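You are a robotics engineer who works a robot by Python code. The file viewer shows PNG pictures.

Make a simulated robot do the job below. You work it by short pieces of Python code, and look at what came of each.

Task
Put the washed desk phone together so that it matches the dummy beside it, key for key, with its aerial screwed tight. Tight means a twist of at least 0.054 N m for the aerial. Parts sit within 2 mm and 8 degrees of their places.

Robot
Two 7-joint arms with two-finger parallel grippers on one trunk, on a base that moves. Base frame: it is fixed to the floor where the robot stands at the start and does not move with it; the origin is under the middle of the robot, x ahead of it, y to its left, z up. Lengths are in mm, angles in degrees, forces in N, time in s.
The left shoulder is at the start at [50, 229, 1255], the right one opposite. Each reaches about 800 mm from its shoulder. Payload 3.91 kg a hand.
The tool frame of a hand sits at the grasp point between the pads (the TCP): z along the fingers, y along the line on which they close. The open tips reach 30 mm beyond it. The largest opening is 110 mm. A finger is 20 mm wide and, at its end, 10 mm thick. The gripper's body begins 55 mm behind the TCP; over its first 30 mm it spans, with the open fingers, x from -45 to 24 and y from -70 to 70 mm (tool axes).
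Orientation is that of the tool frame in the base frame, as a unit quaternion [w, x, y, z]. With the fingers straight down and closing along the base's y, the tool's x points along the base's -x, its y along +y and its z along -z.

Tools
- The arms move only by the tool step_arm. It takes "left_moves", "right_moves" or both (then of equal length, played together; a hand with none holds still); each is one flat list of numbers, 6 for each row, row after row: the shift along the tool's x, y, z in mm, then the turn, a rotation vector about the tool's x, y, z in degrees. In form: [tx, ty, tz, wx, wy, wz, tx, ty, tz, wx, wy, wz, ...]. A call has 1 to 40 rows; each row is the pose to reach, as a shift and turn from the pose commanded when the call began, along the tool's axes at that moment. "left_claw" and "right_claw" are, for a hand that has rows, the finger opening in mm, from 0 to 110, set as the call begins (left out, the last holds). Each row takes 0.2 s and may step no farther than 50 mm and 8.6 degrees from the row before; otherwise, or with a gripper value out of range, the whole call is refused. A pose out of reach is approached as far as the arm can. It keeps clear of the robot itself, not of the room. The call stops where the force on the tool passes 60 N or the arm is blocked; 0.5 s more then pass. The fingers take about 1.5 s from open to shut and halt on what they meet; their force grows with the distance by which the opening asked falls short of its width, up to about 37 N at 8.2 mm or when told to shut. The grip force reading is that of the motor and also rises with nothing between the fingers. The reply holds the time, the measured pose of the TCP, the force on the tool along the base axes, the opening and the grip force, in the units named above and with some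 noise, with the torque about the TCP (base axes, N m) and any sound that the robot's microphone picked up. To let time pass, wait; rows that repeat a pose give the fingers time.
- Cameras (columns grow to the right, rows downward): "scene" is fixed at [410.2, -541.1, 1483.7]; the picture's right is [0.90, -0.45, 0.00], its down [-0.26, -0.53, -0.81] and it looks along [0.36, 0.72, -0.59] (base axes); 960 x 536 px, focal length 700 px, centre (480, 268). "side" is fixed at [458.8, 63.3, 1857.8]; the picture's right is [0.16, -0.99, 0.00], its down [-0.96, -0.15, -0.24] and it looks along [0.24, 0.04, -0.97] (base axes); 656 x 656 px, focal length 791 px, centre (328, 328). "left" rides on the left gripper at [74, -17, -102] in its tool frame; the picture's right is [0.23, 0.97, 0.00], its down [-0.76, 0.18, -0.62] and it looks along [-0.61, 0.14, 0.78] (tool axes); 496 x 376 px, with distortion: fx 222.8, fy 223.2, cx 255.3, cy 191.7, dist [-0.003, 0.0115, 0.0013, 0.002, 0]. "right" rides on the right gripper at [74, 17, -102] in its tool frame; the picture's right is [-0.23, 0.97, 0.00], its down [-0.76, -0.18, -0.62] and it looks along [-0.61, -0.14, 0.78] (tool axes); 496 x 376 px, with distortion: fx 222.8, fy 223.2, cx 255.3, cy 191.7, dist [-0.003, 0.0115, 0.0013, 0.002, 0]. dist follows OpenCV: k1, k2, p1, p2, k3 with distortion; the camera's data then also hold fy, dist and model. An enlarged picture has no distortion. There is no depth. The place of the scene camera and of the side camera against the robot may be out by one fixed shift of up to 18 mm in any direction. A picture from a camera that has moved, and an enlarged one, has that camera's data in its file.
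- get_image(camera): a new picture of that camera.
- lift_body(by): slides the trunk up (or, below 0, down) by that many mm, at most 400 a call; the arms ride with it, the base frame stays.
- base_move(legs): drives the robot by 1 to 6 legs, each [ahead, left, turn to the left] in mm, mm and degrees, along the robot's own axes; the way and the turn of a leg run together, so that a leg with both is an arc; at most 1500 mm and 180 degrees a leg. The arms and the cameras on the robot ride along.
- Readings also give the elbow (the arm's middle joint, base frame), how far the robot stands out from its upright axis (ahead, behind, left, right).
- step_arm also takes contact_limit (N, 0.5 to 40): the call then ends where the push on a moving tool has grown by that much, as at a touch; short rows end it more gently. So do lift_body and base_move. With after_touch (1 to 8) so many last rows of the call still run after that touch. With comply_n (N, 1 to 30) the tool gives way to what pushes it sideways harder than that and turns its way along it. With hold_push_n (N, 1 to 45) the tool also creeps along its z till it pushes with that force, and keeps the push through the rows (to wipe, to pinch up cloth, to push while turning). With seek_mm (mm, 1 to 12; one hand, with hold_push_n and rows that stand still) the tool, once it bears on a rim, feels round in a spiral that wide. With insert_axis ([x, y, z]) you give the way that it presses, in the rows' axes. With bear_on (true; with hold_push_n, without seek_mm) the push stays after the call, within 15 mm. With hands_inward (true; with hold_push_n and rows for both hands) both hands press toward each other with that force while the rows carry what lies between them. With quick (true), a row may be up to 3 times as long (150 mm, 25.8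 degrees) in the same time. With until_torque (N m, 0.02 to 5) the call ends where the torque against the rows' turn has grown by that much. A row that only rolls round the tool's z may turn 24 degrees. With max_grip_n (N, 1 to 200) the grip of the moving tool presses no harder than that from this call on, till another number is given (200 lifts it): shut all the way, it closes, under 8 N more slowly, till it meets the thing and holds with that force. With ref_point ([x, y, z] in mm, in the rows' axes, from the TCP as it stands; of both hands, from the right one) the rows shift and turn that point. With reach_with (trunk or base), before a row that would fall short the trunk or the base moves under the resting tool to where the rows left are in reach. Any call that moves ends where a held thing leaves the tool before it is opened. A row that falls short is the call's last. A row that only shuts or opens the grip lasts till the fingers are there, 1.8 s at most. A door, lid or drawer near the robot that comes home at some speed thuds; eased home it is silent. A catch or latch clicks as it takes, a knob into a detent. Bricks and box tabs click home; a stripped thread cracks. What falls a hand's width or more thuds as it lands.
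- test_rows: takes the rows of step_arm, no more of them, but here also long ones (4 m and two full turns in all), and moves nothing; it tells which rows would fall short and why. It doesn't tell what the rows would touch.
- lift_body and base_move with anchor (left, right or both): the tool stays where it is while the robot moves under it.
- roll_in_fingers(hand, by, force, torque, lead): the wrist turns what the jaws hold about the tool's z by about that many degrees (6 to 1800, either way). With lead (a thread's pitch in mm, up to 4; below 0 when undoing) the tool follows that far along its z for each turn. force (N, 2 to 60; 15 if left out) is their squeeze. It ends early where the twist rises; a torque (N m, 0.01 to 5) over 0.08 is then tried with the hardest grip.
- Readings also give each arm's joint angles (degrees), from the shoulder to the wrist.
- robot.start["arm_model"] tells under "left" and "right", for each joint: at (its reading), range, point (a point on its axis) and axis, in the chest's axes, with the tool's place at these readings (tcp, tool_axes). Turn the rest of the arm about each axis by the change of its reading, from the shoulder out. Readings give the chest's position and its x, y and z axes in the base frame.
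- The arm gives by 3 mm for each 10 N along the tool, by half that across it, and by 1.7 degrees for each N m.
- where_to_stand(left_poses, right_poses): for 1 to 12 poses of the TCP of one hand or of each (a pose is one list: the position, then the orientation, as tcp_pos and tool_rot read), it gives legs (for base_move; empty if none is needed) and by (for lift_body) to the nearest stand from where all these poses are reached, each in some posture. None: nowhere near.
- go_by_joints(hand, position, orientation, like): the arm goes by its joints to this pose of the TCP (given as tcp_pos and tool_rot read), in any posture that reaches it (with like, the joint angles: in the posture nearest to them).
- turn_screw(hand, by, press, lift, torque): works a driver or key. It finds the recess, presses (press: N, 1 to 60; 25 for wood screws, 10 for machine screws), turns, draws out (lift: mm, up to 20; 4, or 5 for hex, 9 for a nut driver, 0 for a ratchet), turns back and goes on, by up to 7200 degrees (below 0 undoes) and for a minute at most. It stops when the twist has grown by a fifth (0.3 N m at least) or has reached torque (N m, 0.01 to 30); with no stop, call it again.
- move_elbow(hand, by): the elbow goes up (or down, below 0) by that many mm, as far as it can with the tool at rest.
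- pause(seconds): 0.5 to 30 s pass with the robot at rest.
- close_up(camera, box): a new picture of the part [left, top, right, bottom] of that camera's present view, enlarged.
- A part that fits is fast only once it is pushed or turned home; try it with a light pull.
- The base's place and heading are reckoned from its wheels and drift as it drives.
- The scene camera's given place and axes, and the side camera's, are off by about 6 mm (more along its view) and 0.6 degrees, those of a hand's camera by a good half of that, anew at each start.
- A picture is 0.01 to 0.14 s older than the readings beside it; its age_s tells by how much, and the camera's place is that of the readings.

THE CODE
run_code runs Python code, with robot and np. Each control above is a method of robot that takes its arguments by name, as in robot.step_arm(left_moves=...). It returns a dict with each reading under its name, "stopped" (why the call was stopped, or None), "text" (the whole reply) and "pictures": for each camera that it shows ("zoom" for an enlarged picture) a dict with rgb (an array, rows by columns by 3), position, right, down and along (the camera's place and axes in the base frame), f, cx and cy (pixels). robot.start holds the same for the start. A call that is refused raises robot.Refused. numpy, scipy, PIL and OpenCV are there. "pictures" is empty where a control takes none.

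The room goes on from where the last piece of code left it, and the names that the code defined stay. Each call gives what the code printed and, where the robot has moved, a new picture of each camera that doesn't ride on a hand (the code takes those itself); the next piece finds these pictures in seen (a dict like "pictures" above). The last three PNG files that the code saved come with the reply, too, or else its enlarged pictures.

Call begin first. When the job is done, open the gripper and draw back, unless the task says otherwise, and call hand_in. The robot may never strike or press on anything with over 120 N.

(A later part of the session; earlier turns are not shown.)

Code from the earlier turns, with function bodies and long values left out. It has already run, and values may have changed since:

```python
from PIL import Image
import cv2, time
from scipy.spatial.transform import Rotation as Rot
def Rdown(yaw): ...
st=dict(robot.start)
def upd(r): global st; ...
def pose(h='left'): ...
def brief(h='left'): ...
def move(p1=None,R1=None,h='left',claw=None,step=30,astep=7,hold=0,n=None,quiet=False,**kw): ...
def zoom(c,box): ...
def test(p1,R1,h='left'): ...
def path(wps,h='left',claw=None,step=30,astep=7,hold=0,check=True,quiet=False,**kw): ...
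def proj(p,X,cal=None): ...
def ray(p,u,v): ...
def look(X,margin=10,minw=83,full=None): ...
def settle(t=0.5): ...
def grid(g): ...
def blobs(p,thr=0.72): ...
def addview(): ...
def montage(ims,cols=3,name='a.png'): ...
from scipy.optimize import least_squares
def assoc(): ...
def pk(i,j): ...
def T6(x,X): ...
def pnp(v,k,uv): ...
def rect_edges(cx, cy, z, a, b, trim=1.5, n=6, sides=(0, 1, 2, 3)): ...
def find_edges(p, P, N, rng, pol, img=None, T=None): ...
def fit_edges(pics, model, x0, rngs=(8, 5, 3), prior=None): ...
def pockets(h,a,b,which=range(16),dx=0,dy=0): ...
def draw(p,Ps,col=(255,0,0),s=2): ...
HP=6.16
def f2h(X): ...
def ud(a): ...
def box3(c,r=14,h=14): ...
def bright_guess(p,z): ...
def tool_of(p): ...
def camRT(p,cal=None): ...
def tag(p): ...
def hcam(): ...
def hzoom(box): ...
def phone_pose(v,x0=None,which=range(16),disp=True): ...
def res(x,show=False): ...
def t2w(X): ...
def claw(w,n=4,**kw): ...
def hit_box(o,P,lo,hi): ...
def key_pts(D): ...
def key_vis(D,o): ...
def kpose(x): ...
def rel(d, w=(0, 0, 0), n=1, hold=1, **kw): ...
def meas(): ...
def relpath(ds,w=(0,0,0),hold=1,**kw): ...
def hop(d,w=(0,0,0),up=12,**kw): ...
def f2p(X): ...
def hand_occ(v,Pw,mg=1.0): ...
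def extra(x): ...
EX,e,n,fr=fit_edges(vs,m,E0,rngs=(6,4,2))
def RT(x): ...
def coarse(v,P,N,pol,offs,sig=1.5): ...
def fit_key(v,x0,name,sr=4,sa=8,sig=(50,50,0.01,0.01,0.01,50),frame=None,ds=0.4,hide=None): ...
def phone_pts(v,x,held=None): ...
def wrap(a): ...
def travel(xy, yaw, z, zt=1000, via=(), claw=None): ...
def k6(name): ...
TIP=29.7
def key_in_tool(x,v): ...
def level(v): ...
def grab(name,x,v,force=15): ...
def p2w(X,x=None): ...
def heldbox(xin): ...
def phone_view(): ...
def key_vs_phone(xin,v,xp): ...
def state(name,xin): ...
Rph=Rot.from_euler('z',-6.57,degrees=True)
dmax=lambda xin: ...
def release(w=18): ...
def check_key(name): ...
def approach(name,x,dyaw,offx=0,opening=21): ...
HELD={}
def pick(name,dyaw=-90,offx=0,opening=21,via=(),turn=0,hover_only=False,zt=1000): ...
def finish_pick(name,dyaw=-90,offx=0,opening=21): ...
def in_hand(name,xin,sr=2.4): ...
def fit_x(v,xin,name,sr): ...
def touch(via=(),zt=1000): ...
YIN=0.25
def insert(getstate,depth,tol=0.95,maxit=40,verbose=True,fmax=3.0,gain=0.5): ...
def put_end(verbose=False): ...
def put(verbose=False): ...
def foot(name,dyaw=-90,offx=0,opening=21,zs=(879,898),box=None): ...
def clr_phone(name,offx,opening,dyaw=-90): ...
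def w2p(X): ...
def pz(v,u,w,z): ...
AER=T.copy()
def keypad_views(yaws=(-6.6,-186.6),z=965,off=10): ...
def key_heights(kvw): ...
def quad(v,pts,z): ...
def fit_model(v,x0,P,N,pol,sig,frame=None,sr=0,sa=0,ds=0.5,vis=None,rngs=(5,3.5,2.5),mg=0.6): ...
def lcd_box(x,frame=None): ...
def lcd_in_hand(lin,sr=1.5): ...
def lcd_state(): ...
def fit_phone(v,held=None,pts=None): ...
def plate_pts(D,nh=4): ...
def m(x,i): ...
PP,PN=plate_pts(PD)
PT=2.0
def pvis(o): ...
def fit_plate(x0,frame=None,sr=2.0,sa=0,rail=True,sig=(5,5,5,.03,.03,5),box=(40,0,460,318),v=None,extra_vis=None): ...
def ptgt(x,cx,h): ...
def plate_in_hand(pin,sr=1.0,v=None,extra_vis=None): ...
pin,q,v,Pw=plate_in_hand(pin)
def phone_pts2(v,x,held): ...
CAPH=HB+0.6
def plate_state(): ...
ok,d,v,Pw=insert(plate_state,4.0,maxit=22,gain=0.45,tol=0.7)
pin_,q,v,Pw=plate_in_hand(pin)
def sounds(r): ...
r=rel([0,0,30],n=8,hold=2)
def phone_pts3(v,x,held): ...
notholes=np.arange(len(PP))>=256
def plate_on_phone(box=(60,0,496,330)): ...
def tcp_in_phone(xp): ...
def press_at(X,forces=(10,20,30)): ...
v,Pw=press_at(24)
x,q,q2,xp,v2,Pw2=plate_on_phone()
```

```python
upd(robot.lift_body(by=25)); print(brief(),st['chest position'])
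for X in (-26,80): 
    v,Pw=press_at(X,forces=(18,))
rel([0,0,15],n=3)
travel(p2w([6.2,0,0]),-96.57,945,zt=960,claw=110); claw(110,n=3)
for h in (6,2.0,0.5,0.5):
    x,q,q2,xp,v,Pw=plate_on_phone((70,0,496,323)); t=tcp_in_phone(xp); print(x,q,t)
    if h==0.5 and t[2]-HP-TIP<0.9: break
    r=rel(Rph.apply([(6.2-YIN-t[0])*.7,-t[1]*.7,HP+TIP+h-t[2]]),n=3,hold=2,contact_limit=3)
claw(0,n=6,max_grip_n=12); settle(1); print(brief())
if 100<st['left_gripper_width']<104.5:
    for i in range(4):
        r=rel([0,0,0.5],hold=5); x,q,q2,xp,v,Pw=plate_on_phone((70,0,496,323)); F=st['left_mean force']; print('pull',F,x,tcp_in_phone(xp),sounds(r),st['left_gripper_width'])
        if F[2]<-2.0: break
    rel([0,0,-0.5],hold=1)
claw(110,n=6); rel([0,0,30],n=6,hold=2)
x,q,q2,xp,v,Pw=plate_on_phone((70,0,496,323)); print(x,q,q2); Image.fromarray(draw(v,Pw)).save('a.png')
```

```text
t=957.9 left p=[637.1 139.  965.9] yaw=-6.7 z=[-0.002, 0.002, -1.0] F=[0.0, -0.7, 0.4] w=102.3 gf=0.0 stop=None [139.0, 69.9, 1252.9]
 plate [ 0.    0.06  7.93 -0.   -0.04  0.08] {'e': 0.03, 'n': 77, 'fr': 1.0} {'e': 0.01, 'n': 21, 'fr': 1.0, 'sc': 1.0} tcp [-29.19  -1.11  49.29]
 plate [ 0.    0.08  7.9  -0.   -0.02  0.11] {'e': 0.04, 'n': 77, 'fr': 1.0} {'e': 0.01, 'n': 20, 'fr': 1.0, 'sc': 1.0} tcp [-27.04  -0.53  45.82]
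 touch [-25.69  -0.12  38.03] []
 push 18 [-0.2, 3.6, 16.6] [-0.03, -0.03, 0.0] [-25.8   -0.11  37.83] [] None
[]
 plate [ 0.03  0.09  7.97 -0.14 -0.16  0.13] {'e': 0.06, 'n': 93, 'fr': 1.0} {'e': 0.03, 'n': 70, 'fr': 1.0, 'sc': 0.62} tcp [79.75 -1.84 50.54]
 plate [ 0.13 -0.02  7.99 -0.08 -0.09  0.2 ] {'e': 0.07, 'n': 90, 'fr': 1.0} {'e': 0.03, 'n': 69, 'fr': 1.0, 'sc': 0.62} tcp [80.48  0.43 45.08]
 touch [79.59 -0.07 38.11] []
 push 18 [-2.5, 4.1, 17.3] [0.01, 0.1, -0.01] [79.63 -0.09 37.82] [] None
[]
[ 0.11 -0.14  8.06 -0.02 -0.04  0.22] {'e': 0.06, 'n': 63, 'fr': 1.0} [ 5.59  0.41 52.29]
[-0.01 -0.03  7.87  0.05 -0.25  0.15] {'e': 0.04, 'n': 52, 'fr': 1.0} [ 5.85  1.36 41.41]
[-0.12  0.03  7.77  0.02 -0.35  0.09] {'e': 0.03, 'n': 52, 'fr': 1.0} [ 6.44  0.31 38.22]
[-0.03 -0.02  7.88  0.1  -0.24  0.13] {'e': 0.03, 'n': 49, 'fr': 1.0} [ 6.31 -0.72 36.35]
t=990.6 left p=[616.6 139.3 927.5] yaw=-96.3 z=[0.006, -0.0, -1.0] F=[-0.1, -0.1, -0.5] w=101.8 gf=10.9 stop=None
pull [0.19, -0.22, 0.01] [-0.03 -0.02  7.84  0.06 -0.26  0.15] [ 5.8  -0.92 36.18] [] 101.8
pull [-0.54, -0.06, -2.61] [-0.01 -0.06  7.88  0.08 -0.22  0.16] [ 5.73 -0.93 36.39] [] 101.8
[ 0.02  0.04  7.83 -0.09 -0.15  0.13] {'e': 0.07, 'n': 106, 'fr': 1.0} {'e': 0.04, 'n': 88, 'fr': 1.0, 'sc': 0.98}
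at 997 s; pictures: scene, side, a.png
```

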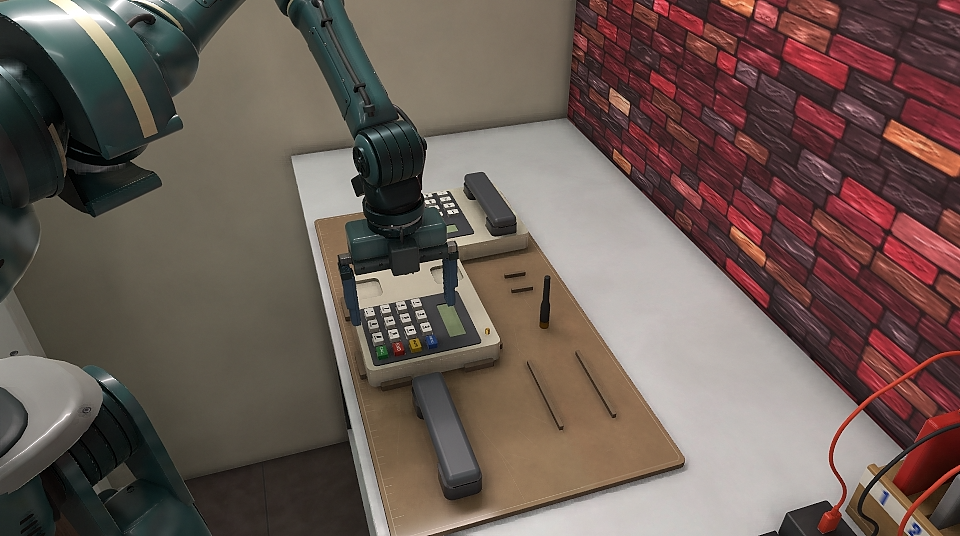

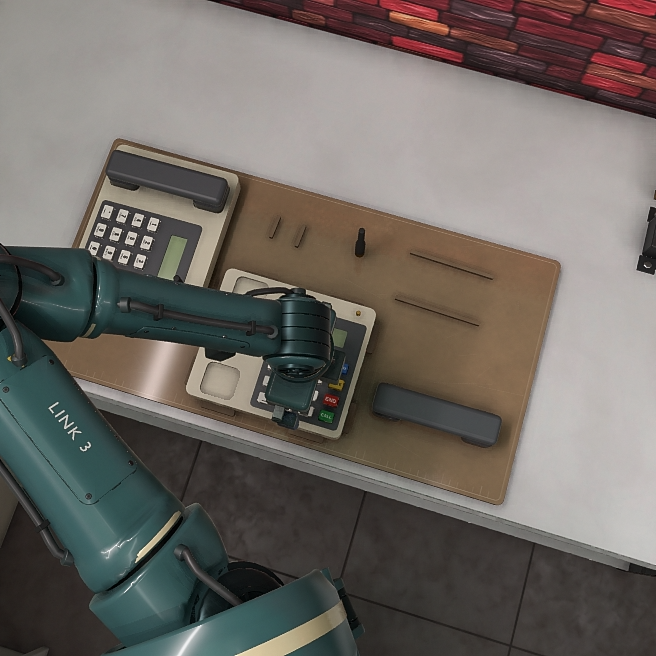

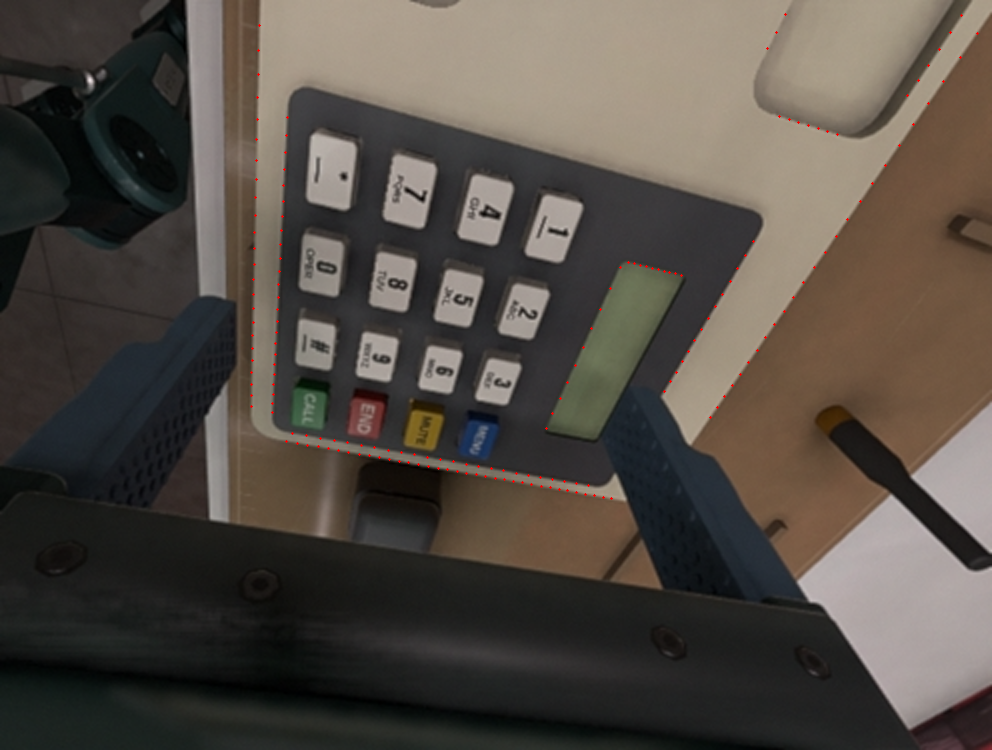

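```python
SP=np.array([106.4,-40.1,HP]); sv=[]
for yaw in (-96.6,-6.6,83.4):
    travel(p2w(SP)-ud(yaw)*25,yaw,945,zt=990,claw=60); settle()
    v=hzoom([0,0,496,376]); xp,q,Pw=fit_phone(v,None,phone_pts3); print(xp,q,st['left_joint angles'])
    z=look(box3(p2w(SP+[0,0,13],xp),r=6,h=14),margin=0,minw=42); sv.append((z,xp))
ims=[]
for z,xp in sv:
    th=np.linspace(0,2*np.pi,24); Ps=np.vstack([SP+np.c_[3*np.cos(th),3*np.sin(th),0*th+h] for h in (0,9)])
    ims.append(draw(z,p2w(Ps,xp)))
ims.append(zoom('scene',[467,318,507,342])['rgb'])
montage(ims,2)
```

```text
[609.65 141.42 892.16   0.     0.13  -6.53] {'e': 0.01, 'n': 64, 'fr': 1.0} [49.9, 105.9, -81.9, 112.3, 88.2, -57.7, -29.7]
[608.8  142.16 893.14   0.01   0.12  -6.53] {'e': 0.03, 'n': 97, 'fr': 1.0} [48.6, 104.7, -79.8, 117.7, 84.7, -59.0, 68.0]
[609.3  144.03 892.46  -0.01   0.12  -6.58] {'e': 0.02, 'n': 58, 'fr': 1.0} [48.5, 98.4, -75.5, 111.9, 85.1, -63.4, 157.8]
at 1012 s; pictures: scene, side, a.png
```

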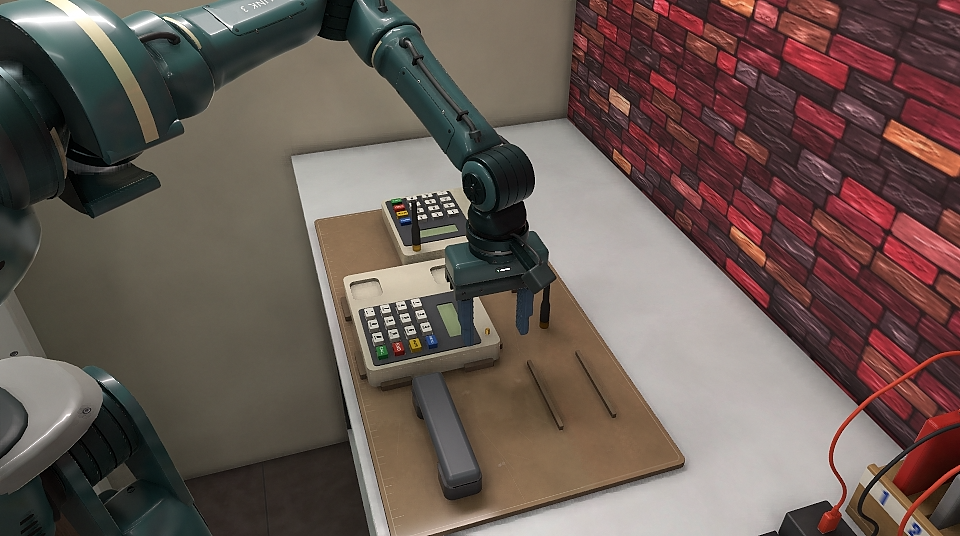

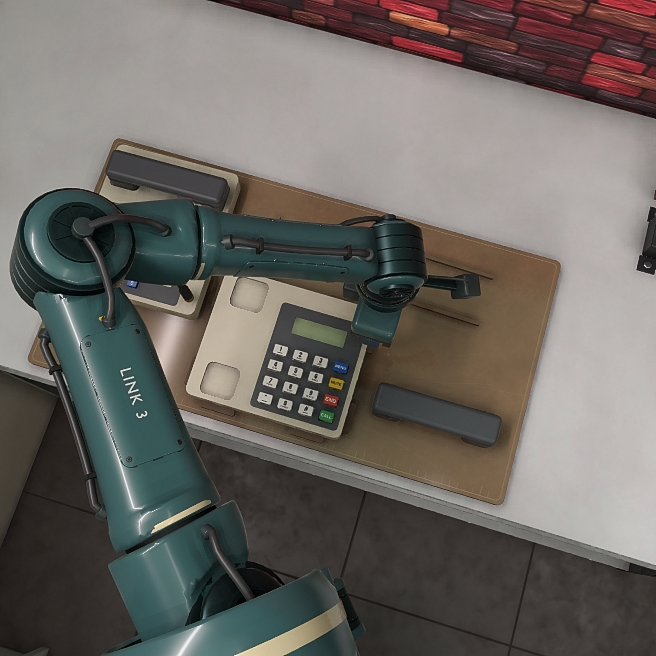

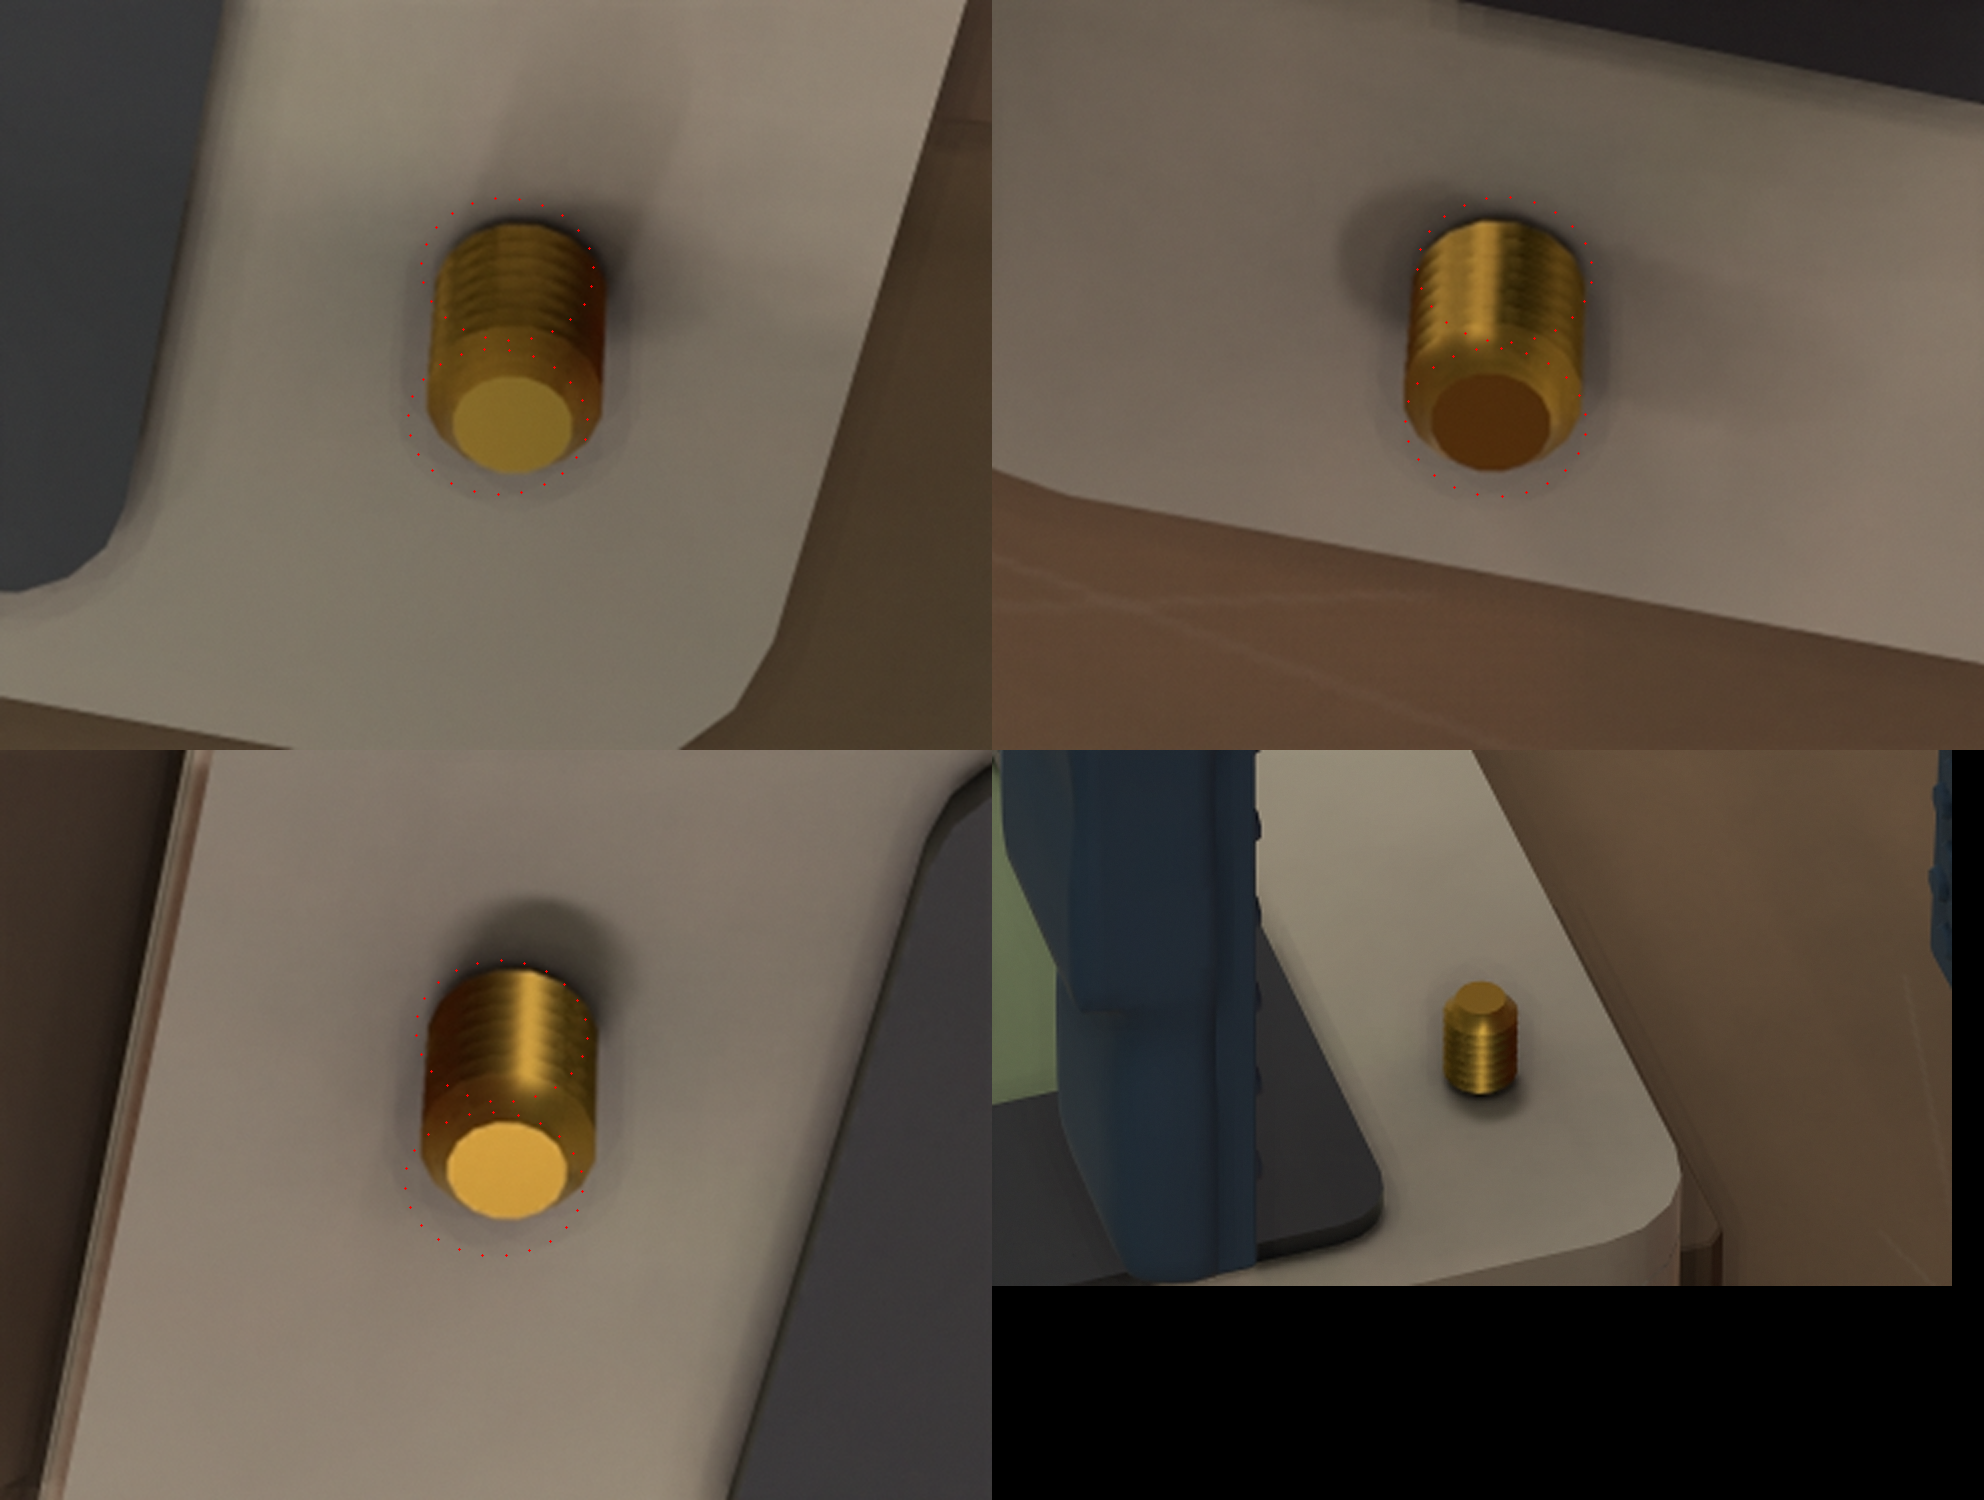

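```python
A_=np.zeros((3,3));b_=np.zeros(3)
for (z,xp),(u,w) in zip(sv,[(512.5,424),(1491-992,422),(507,1170-750)]):
    o,d=ray(z,(u+.5)/2-.5,(w+.5)/2-.5); R,t=RT(xp); o=R.inv().apply(o-t); d=R.inv().apply(d); M=np.eye(3)-np.outer(d,d); A_+=M; b_+=M@o
    print(o+d*(HP+9-o[2])/d[2])
ST=np.linalg.solve(A_,b_); print('stud top',ST-[0,0,HP])
AR=6.4; RB=6.3
def aer_model(o,x,hs=np.linspace(11,32,12),arc=True,r=None,rb=None):
    # x: base centre, tilt about x,y ; o: camera, all in one frame
    R,t=RT(np.r_[x[:5],0]); oc=R.inv().apply(o-t); a0=np.arctan2(oc[1],oc[0]); D=np.hypot(*oc[:2]); r=r or AR; rb=rb or RB
    P=[];N=[];T=[];pol=[]
    for sg in(-1,1):
        a=a0+sg*np.arccos(r/D)
        for h in hs: P.append([r*np.cos(a),r*np.sin(a),h]);N.append([np.cos(a),np.sin(a),0]);T.append([0,0,1.]);pol.append(0)
    if arc:
        for rr,h in((rb,0),(r,FOOT)):
            for a in a0+np.radians(np.linspace(-60,60,13)):
                P.append([rr*np.cos(a),rr*np.sin(a),h]);N.append([np.cos(a),np.sin(a),0]);T.append([-np.sin(a),np.cos(a),0]);pol.append(0)
    return R.apply(np.array(P))+t,R.apply(np.array(N)),R.apply(np.array(T)),np.array(pol)
FOOT=9.0
def fit_aer(v,x0,sig,frame=None,sr=3,free_foot=False):
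    global FOOT
    Rf,tf=frame or (Rot.identity(),np.zeros(3)); o=Rf.inv().apply(camRT(v)[1]-tf); x0=np.array(x0,float); x=x0.copy()
    def W(x): P,N,T,pol=aer_model(o,x); return Rf.apply(P)+tf,Rf.apply(N),Rf.apply(T),pol
    s_=~hand_occ(v,W(x)[0],0.3)
    if sr:
        img=v['rgb'].astype(np.float32); best=None
        for a in np.arange(-sr,sr+.01,.4):
            for b in np.arange(-sr,sr+.01,.4):
                P,N,T,pol=W(x0+[a,b,0,0,0]); E,n,ok,g=find_edges(v,P[s_],N[s_],1.5,0,img=img,T=T[s_]); sc=np.tanh(g/4).mean()
                if best is None or sc>best[0]: best=(sc,x0+[a,b,0,0,0])
        x=best[1]
    for rng in (5,3):
        P,N,T,pol=W(x); s_=~hand_occ(v,P,0.3); E,n,ok,g=find_edges(v,P[s_],N[s_],rng,0,T=T[s_])
        s=least_squares(lambda y:np.r_[((proj(v,W(y)[0][s_])-E)*n).sum(1)[ok],0.3*(y-x0)/np.array(sig)],x,loss='cauchy',f_scale=.7); x=s.x
    return x,dict(e=round(float(np.median(np.abs(s.fun))),2),n=int(ok.sum()),fr=round(float(np.mean(np.abs(s.fun)<1)),2)),W(x)[0][s_]
xa=np.array([AER[0],AER[1],868.2,0,0]); ims=[]
travel(xa,-6.6,995,zt=1000,claw=50)
for z_ in (960,935):
    settle(); v=look(box3(xa[:3]+[0,0,40],r=10,h=42),margin=0,minw=55); xa,q,Pw=fit_aer(v,np.r_[xa[:2],868.2,0,0],(9,9,.01,.01,.01)); print(xa,q,brief()); ims.append(draw(v,Pw))
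    assert np.linalg.norm(xa[:2]-AER[:2])<4
    move(np.r_[xa[:2],z_],Rdown(-6.6),step=6,hold=2,contact_limit=3,quiet=True)
v=look(box3(xa[:3]+[0,0,40],r=10,h=42),margin=0,minw=55); xa,q,Pw=fit_aer(v,np.r_[xa[:2],868.2,0,0],(9,9,.01,.01,.01)); print(xa,q,brief()); ims.append(draw(v,Pw))
montage(ims,2)
```

```text
[106.92 -40.06  15.16]
[106.41 -40.24  15.16]
[106.08 -40.79  15.16]
stud top [106.53 -40.34   8.68]
[802.33 101.61 868.2   -0.     0.  ] {'e': 0.82, 'n': 50, 'fr': 0.62} t=1017.2 left p=[801.2 101.6 996.3] yaw=-6.2 z=[0.004, -0.004, -1.0] F=[0.7, 0.7, -0.9] w=49.6 gf=0.1 stop=None
[802.56 103.06 868.2    0.     0.  ] {'e': 1.37, 'n': 50, 'fr': 0.45} t=1019.7 left p=[803.4 103.6 958.5] yaw=-6.8 z=[0.002, 0.004, -1.0] F=[0.1, 0.9, -0.1] w=49.6 gf=0.0 stop=None
[803.3  102.34 868.2    0.     0.  ] {'e': 0.7, 'n': 50, 'fr': 0.55} t=1021.2 left p=[800.9 102.5 936.2] yaw=-6.8 z=[0.002, 0.004, -1.0] F=[0.1, -0.3, -0.2] w=49.6 gf=0.1 stop=None
at 1021 s; pictures: scene, side, a.png
```

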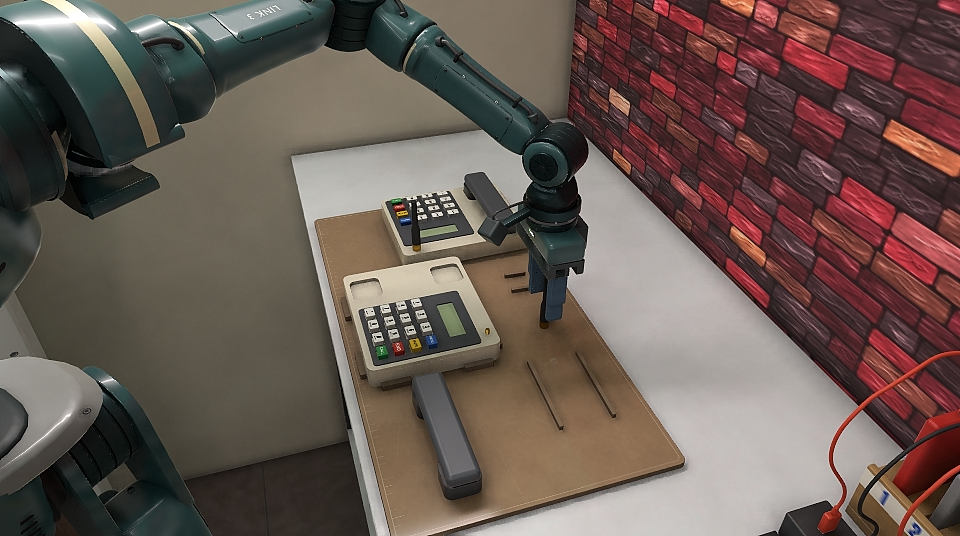

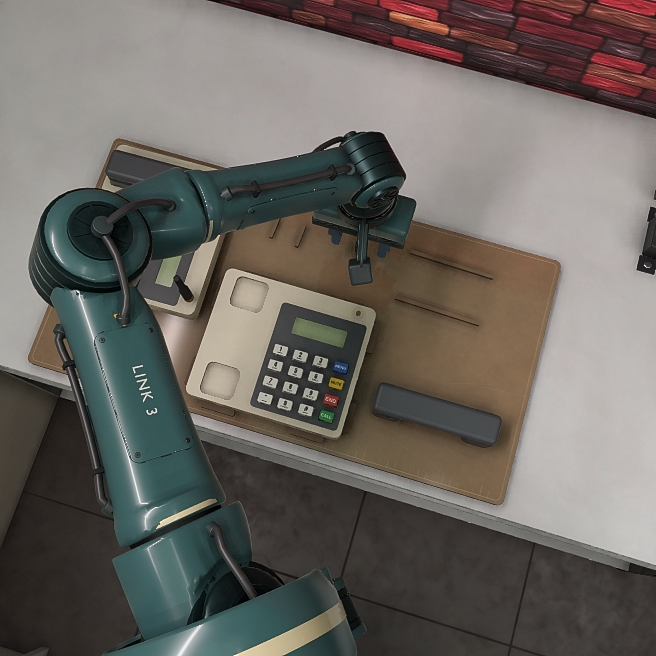

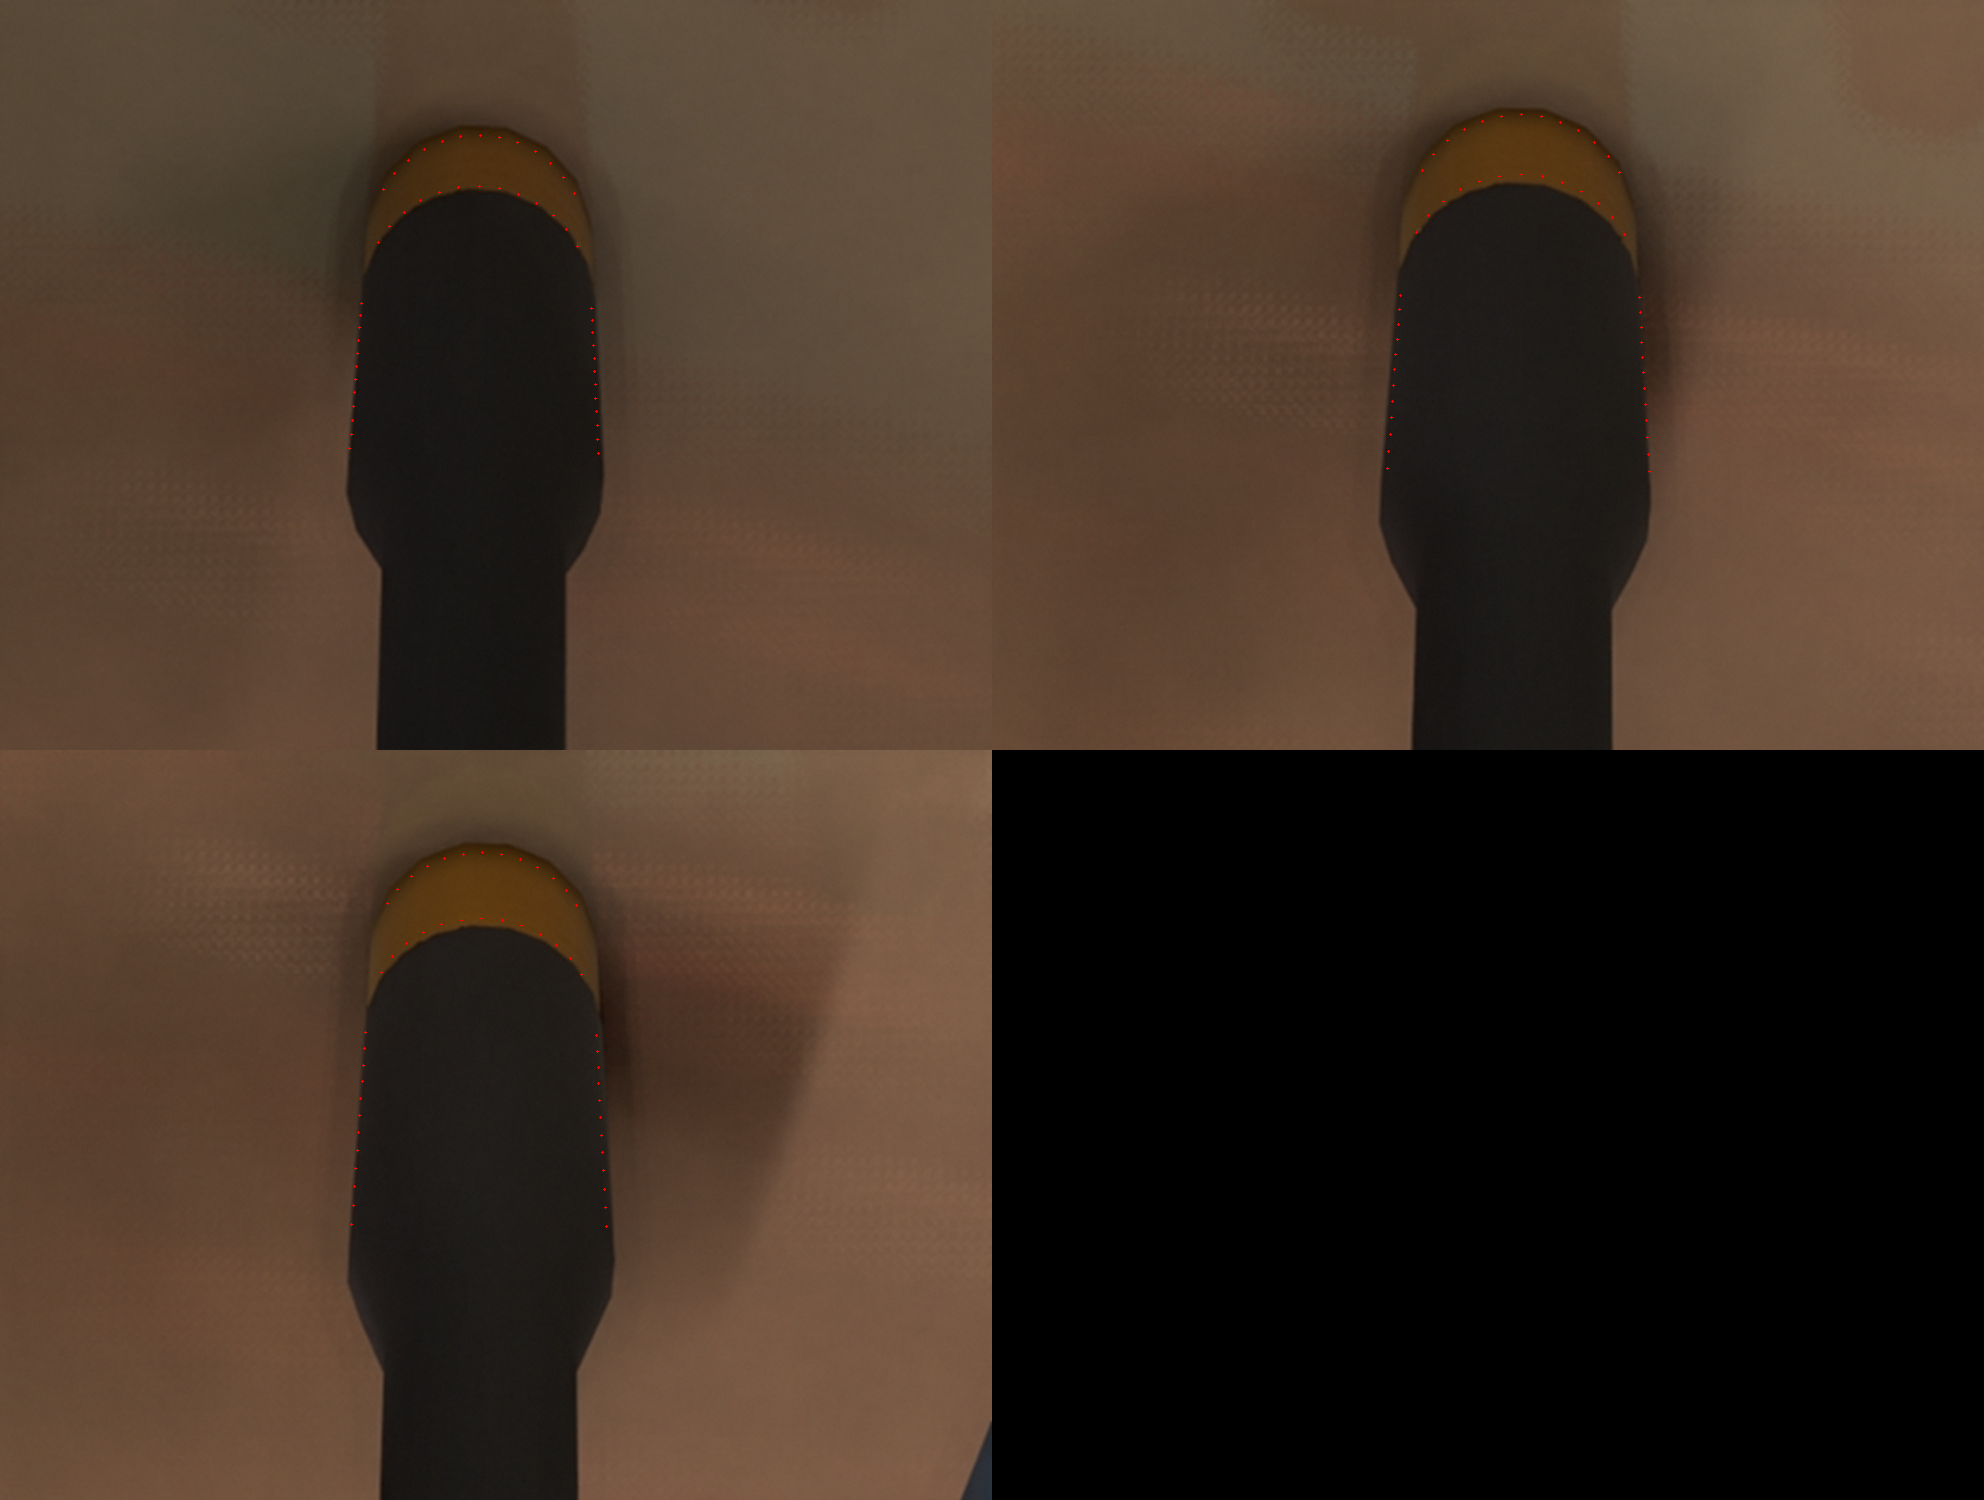

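```python
res_=[]
for AR in (6.5,6.6):
    RB=AR
    for FOOT in (10,10.5,11,11.5,12):
        x,q,Pw=fit_aer(v,xa,(9,9,.01,.01,.01),sr=0.8); res_.append((q['e'],AR,FOOT,x,q))
res_.sort(key=lambda r:r[0]); [print(r) for r in res_[:4]]; _,AR,FOOT,xa,_=res_[0]; RB=AR
claw(26,n=3)
for z_ in (922,913.5,913.5,913.5,913.5,913.5):
    v=look(box3(xa[:3]+[0,0,40],r=10,h=42),margin=0,minw=55); xa,q,Pw=fit_aer(v,np.r_[xa[:2],868.2,0,0],(9,9,.01,.01,.01),sr=2)
    p,R=pose(); err=np.r_[xa[:2],z_]-ud(-6.6+90)*YIN-p; ew=(Rdown(-6.6)*R.inv()).as_rotvec(degrees=True); print(xa,q,err,ew)
    if z_<914 and np.abs(err[:2]).max()<0.6 and abs(err[2])<1.5: break
    r=rel(err*[.6,.6,.9],ew*(np.abs(ew)>.3),n=max(1,int(abs(err[2])/3)),hold=2,contact_limit=3); assert not r['stopped']
Rf,tf=level(v); ain=np.r_[Rf.inv().apply(xa[:3]-tf),Rf.inv().as_euler('ZYX',degrees=True)[::-1][:2]*0]
claw(0,n=6,max_grip_n=15); print(brief()); rel([0,0,30],n=6,hold=2); print(brief())
def aer_in_hand(ain,sig=(3,1,.01,1,.05)):
    p,R=pose(); v=look(box3((R*Rdown(0).inv()).apply(ain[:3])+p+[0,0,40],r=10,h=42),margin=0,minw=55); x,q,Pw=fit_aer(v,ain,sig,frame=level(v),sr=1.2); return x,q,v,Pw
print(ain); ain,q,v,Pw=aer_in_hand(ain); print(ain,q)
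montage([draw(v,Pw),zoom('scene',[495,260,605,340])['rgb']],2)
```

```text
(0.09, 6.6, 10, array([803.42, 102.48, 868.2 ,   0.  ,   0.  ]), {'e': 0.09, 'n': 50, 'fr': 0.85})
(0.24, 6.6, 10.5, array([803.17, 102.46, 868.2 ,   0.01,   0.01]), {'e': 0.24, 'n': 50, 'fr': 0.8})
(0.24, 6.6, 11, array([802.99, 102.43, 868.2 ,   0.  ,   0.  ]), {'e': 0.24, 'n': 50, 'fr': 0.98})
(0.26, 6.5, 12, array([802.45, 102.38, 868.2 ,   0.  ,  -0.  ]), {'e': 0.26, 'n': 50, 'fr': 0.75})
[801.49 102.52 868.2   -0.     0.  ] {'e': 0.37, 'n': 50, 'fr': 0.91} [  1.26  -0.03 -13.3 ] [-0.23  0.01 -0.18]
[801.91 103.04 868.2    0.     0.  ] {'e': 0.19, 'n': 50, 'fr': 0.93} [  1.48   0.49 -10.7 ] [-0.23  0.01 -0.18]
[803.15 103.21 868.2   -0.    -0.  ] {'e': 0.1, 'n': 50, 'fr': 0.96} [ 0.63  0.86 -1.2 ] [-0.11  0.01 -0.18]
[802.42 101.97 868.2    0.     0.  ] {'e': 0.18, 'n': 50, 'fr': 0.91} [-0.51 -0.58  0.6 ] [-0.23  0.01 -0.18]
t=1028.8 left p=[803.4 102.6 914. ] yaw=-6.5 z=[-0.004, 0.006, -1.0] F=[-0.1, -0.1, 0.0] w=12.0 gf=13.9 stop=None
t=1030.5 left p=[803.8 102.  943.8] yaw=-6.5 z=[-0.004, 0.006, -1.0] F=[1.0, -0.1, 0.6] w=11.9 gf=13.7 stop=None
[ -0.43  -0.56 -44.7   -0.     0.  ]
[ -0.94   0.4  -44.7    2.56   0.03] {'e': 0.28, 'n': 23, 'fr': 0.79}
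at 1031 s; pictures: scene, side, a.png
```

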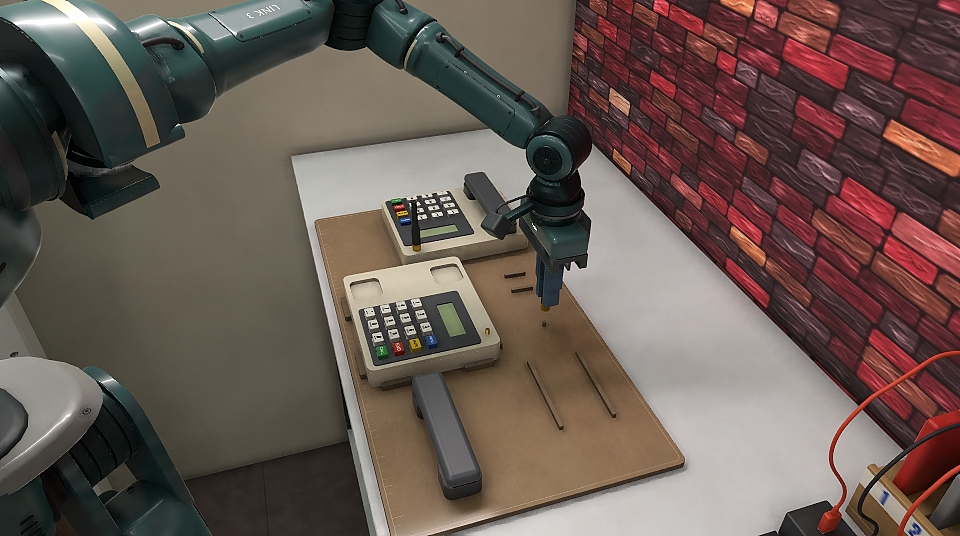

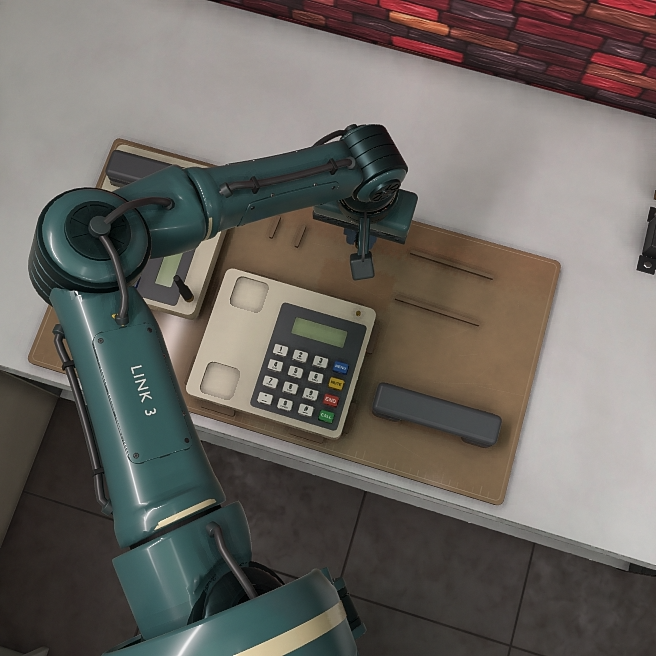

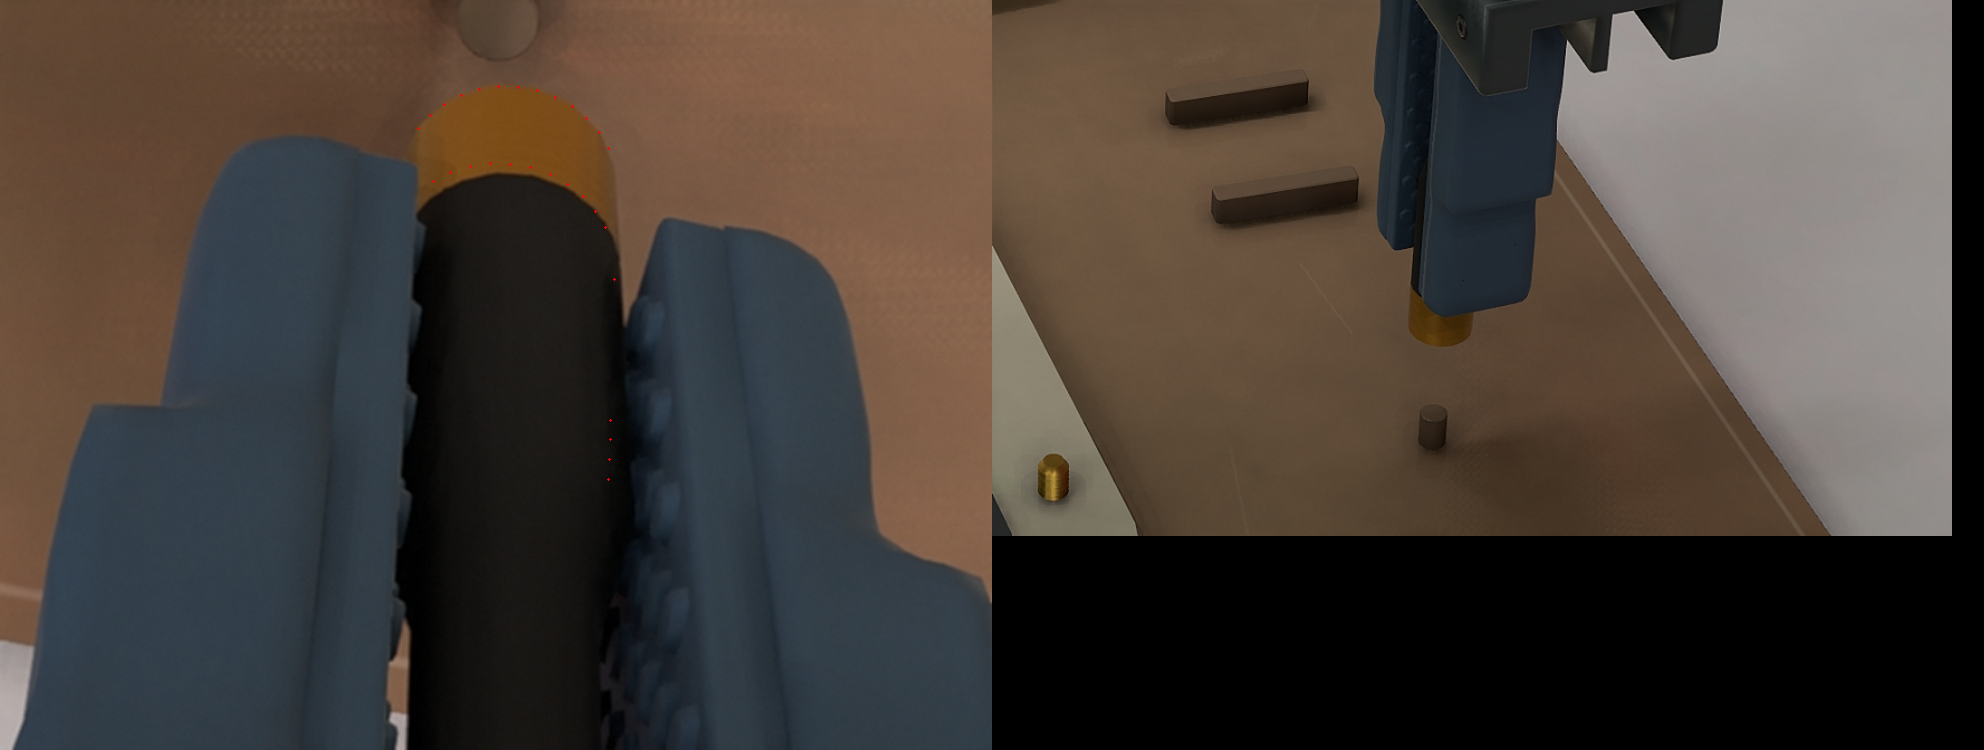

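```python
FOOT=10.8; ain=np.array([-0.9,0.3,-44.7,0,0.]); AH=([-8.5,-8,20],[10,8.5,47])
def aer_state(tgt):
    v=hzoom([0,0,496,376]); xp,q,Pw=fit_phone(v,AH,phone_pts3); assert q['fr']>0.75 and q['n']>30,q
    Rf,tf=level(v); Rp,tp_=RT(xp); HELD['q']=q
    b=Rp.inv().apply(Rf.apply(ain[:3])+tf-tp_); ax=(Rp.inv()*Rf).apply([0,0,1]); e=np.degrees([-ax[1],ax[0],0])
    return b-tgt,e,xp,v,Pw
TP=np.array([40,95,HP])
travel(p2w(TP),-6.6,898+44.7+8,zt=985)
d,e,xp,v,Pw=aer_state(TP); print(d,e,HELD['q'])
r=rel([0,0,-d[2]-4],Rph.apply(-e),n=int(d[2]+4),hold=1,contact_limit=2.2); rel([0,0,-0.7],hold=5)
d,e,xp,v,Pw=aer_state(TP); print(d,e,HELD['q'],brief(),st['left_mean force'])
assert st['left_mean force'][2]>0.8
ain[2]-=d[2]; ain[0]+=0.52*d[2]; rel([0,0,25],n=4)
ain,q,v,Pw=aer_in_hand(ain,sig=(3,1,.01,.005,.005)); print(ain,q); im1=draw(v,Pw)
STUD=np.array([106.5,-40.3,HP+8.8])
travel(p2w(STUD),-6.6,898+9-ain[2]+12,zt=985)
for h in (6,3,2.5):
    d,e,xp,v,Pw=aer_state(STUD); print(d,e,xp,HELD['q']); r=rel(Rph.apply([-d[0]*.7,-d[1]*.7,h-d[2]]),Rph.apply(-e*(np.abs(e)>0.25)),n=3,hold=2,contact_limit=3)
d,e,xp,v,Pw=aer_state(STUD); print(d,e,xp,HELD['q'],st['left_joint angles'])
a_,q,v2,Pw2=aer_in_hand(ain,sig=(3,1,.01,.005,.005))
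montage([im1,draw(v,Pw),draw(v2,Pw2),zoom('scene',[447,295,527,345])['rgb']],2)
```

```text
[-1.91  1.97  8.03] [0.25 0.16 0.  ] {'e': 0.05, 'n': 73, 'fr': 1.0}
[-1.87  1.14  1.17] [0.39 0.05 0.  ] {'e': 0.04, 'n': 68, 'fr': 1.0} t=1037.7 left p=[661.4 230.3 944.5] yaw=-6.5 z=[-0.002, 0.006, -1.0] F=[0.5, 1.2, 2.4] w=11.9 gf=13.7 stop=None [0.62, 1.5, 2.74]
[ -0.33   0.38 -45.87  -0.     0.  ] {'e': 0.5, 'n': 24, 'fr': 0.9}
[ 1.52 -2.   11.34] [-0.22 -0.37  0.  ] [610.1  142.38 892.09   0.02   0.13  -6.72] {'e': 0.03, 'n': 92, 'fr': 1.0}
[-0.33 -0.28  7.35] [-0.14  0.09  0.  ] [609.74 141.68 892.28   0.02   0.13  -6.56] {'e': 0.04, 'n': 92, 'fr': 1.0}
[-0.59 -0.97  3.4 ] [-0.13  0.09  0.  ] [609.78 142.73 891.52   0.02   0.13  -6.56] {'e': 0.04, 'n': 88, 'fr': 1.0}
[ 0.26 -0.21  1.89] [-0.13  0.09  0.  ] [609.96 141.89 893.43   0.02   0.13  -6.57] {'e': 0.03, 'n': 91, 'fr': 1.0} [40.9, 103.9, -70.6, 113.1, 89.0, -59.4, 64.3]
at 1046 s; pictures: scene, side, a.png
```

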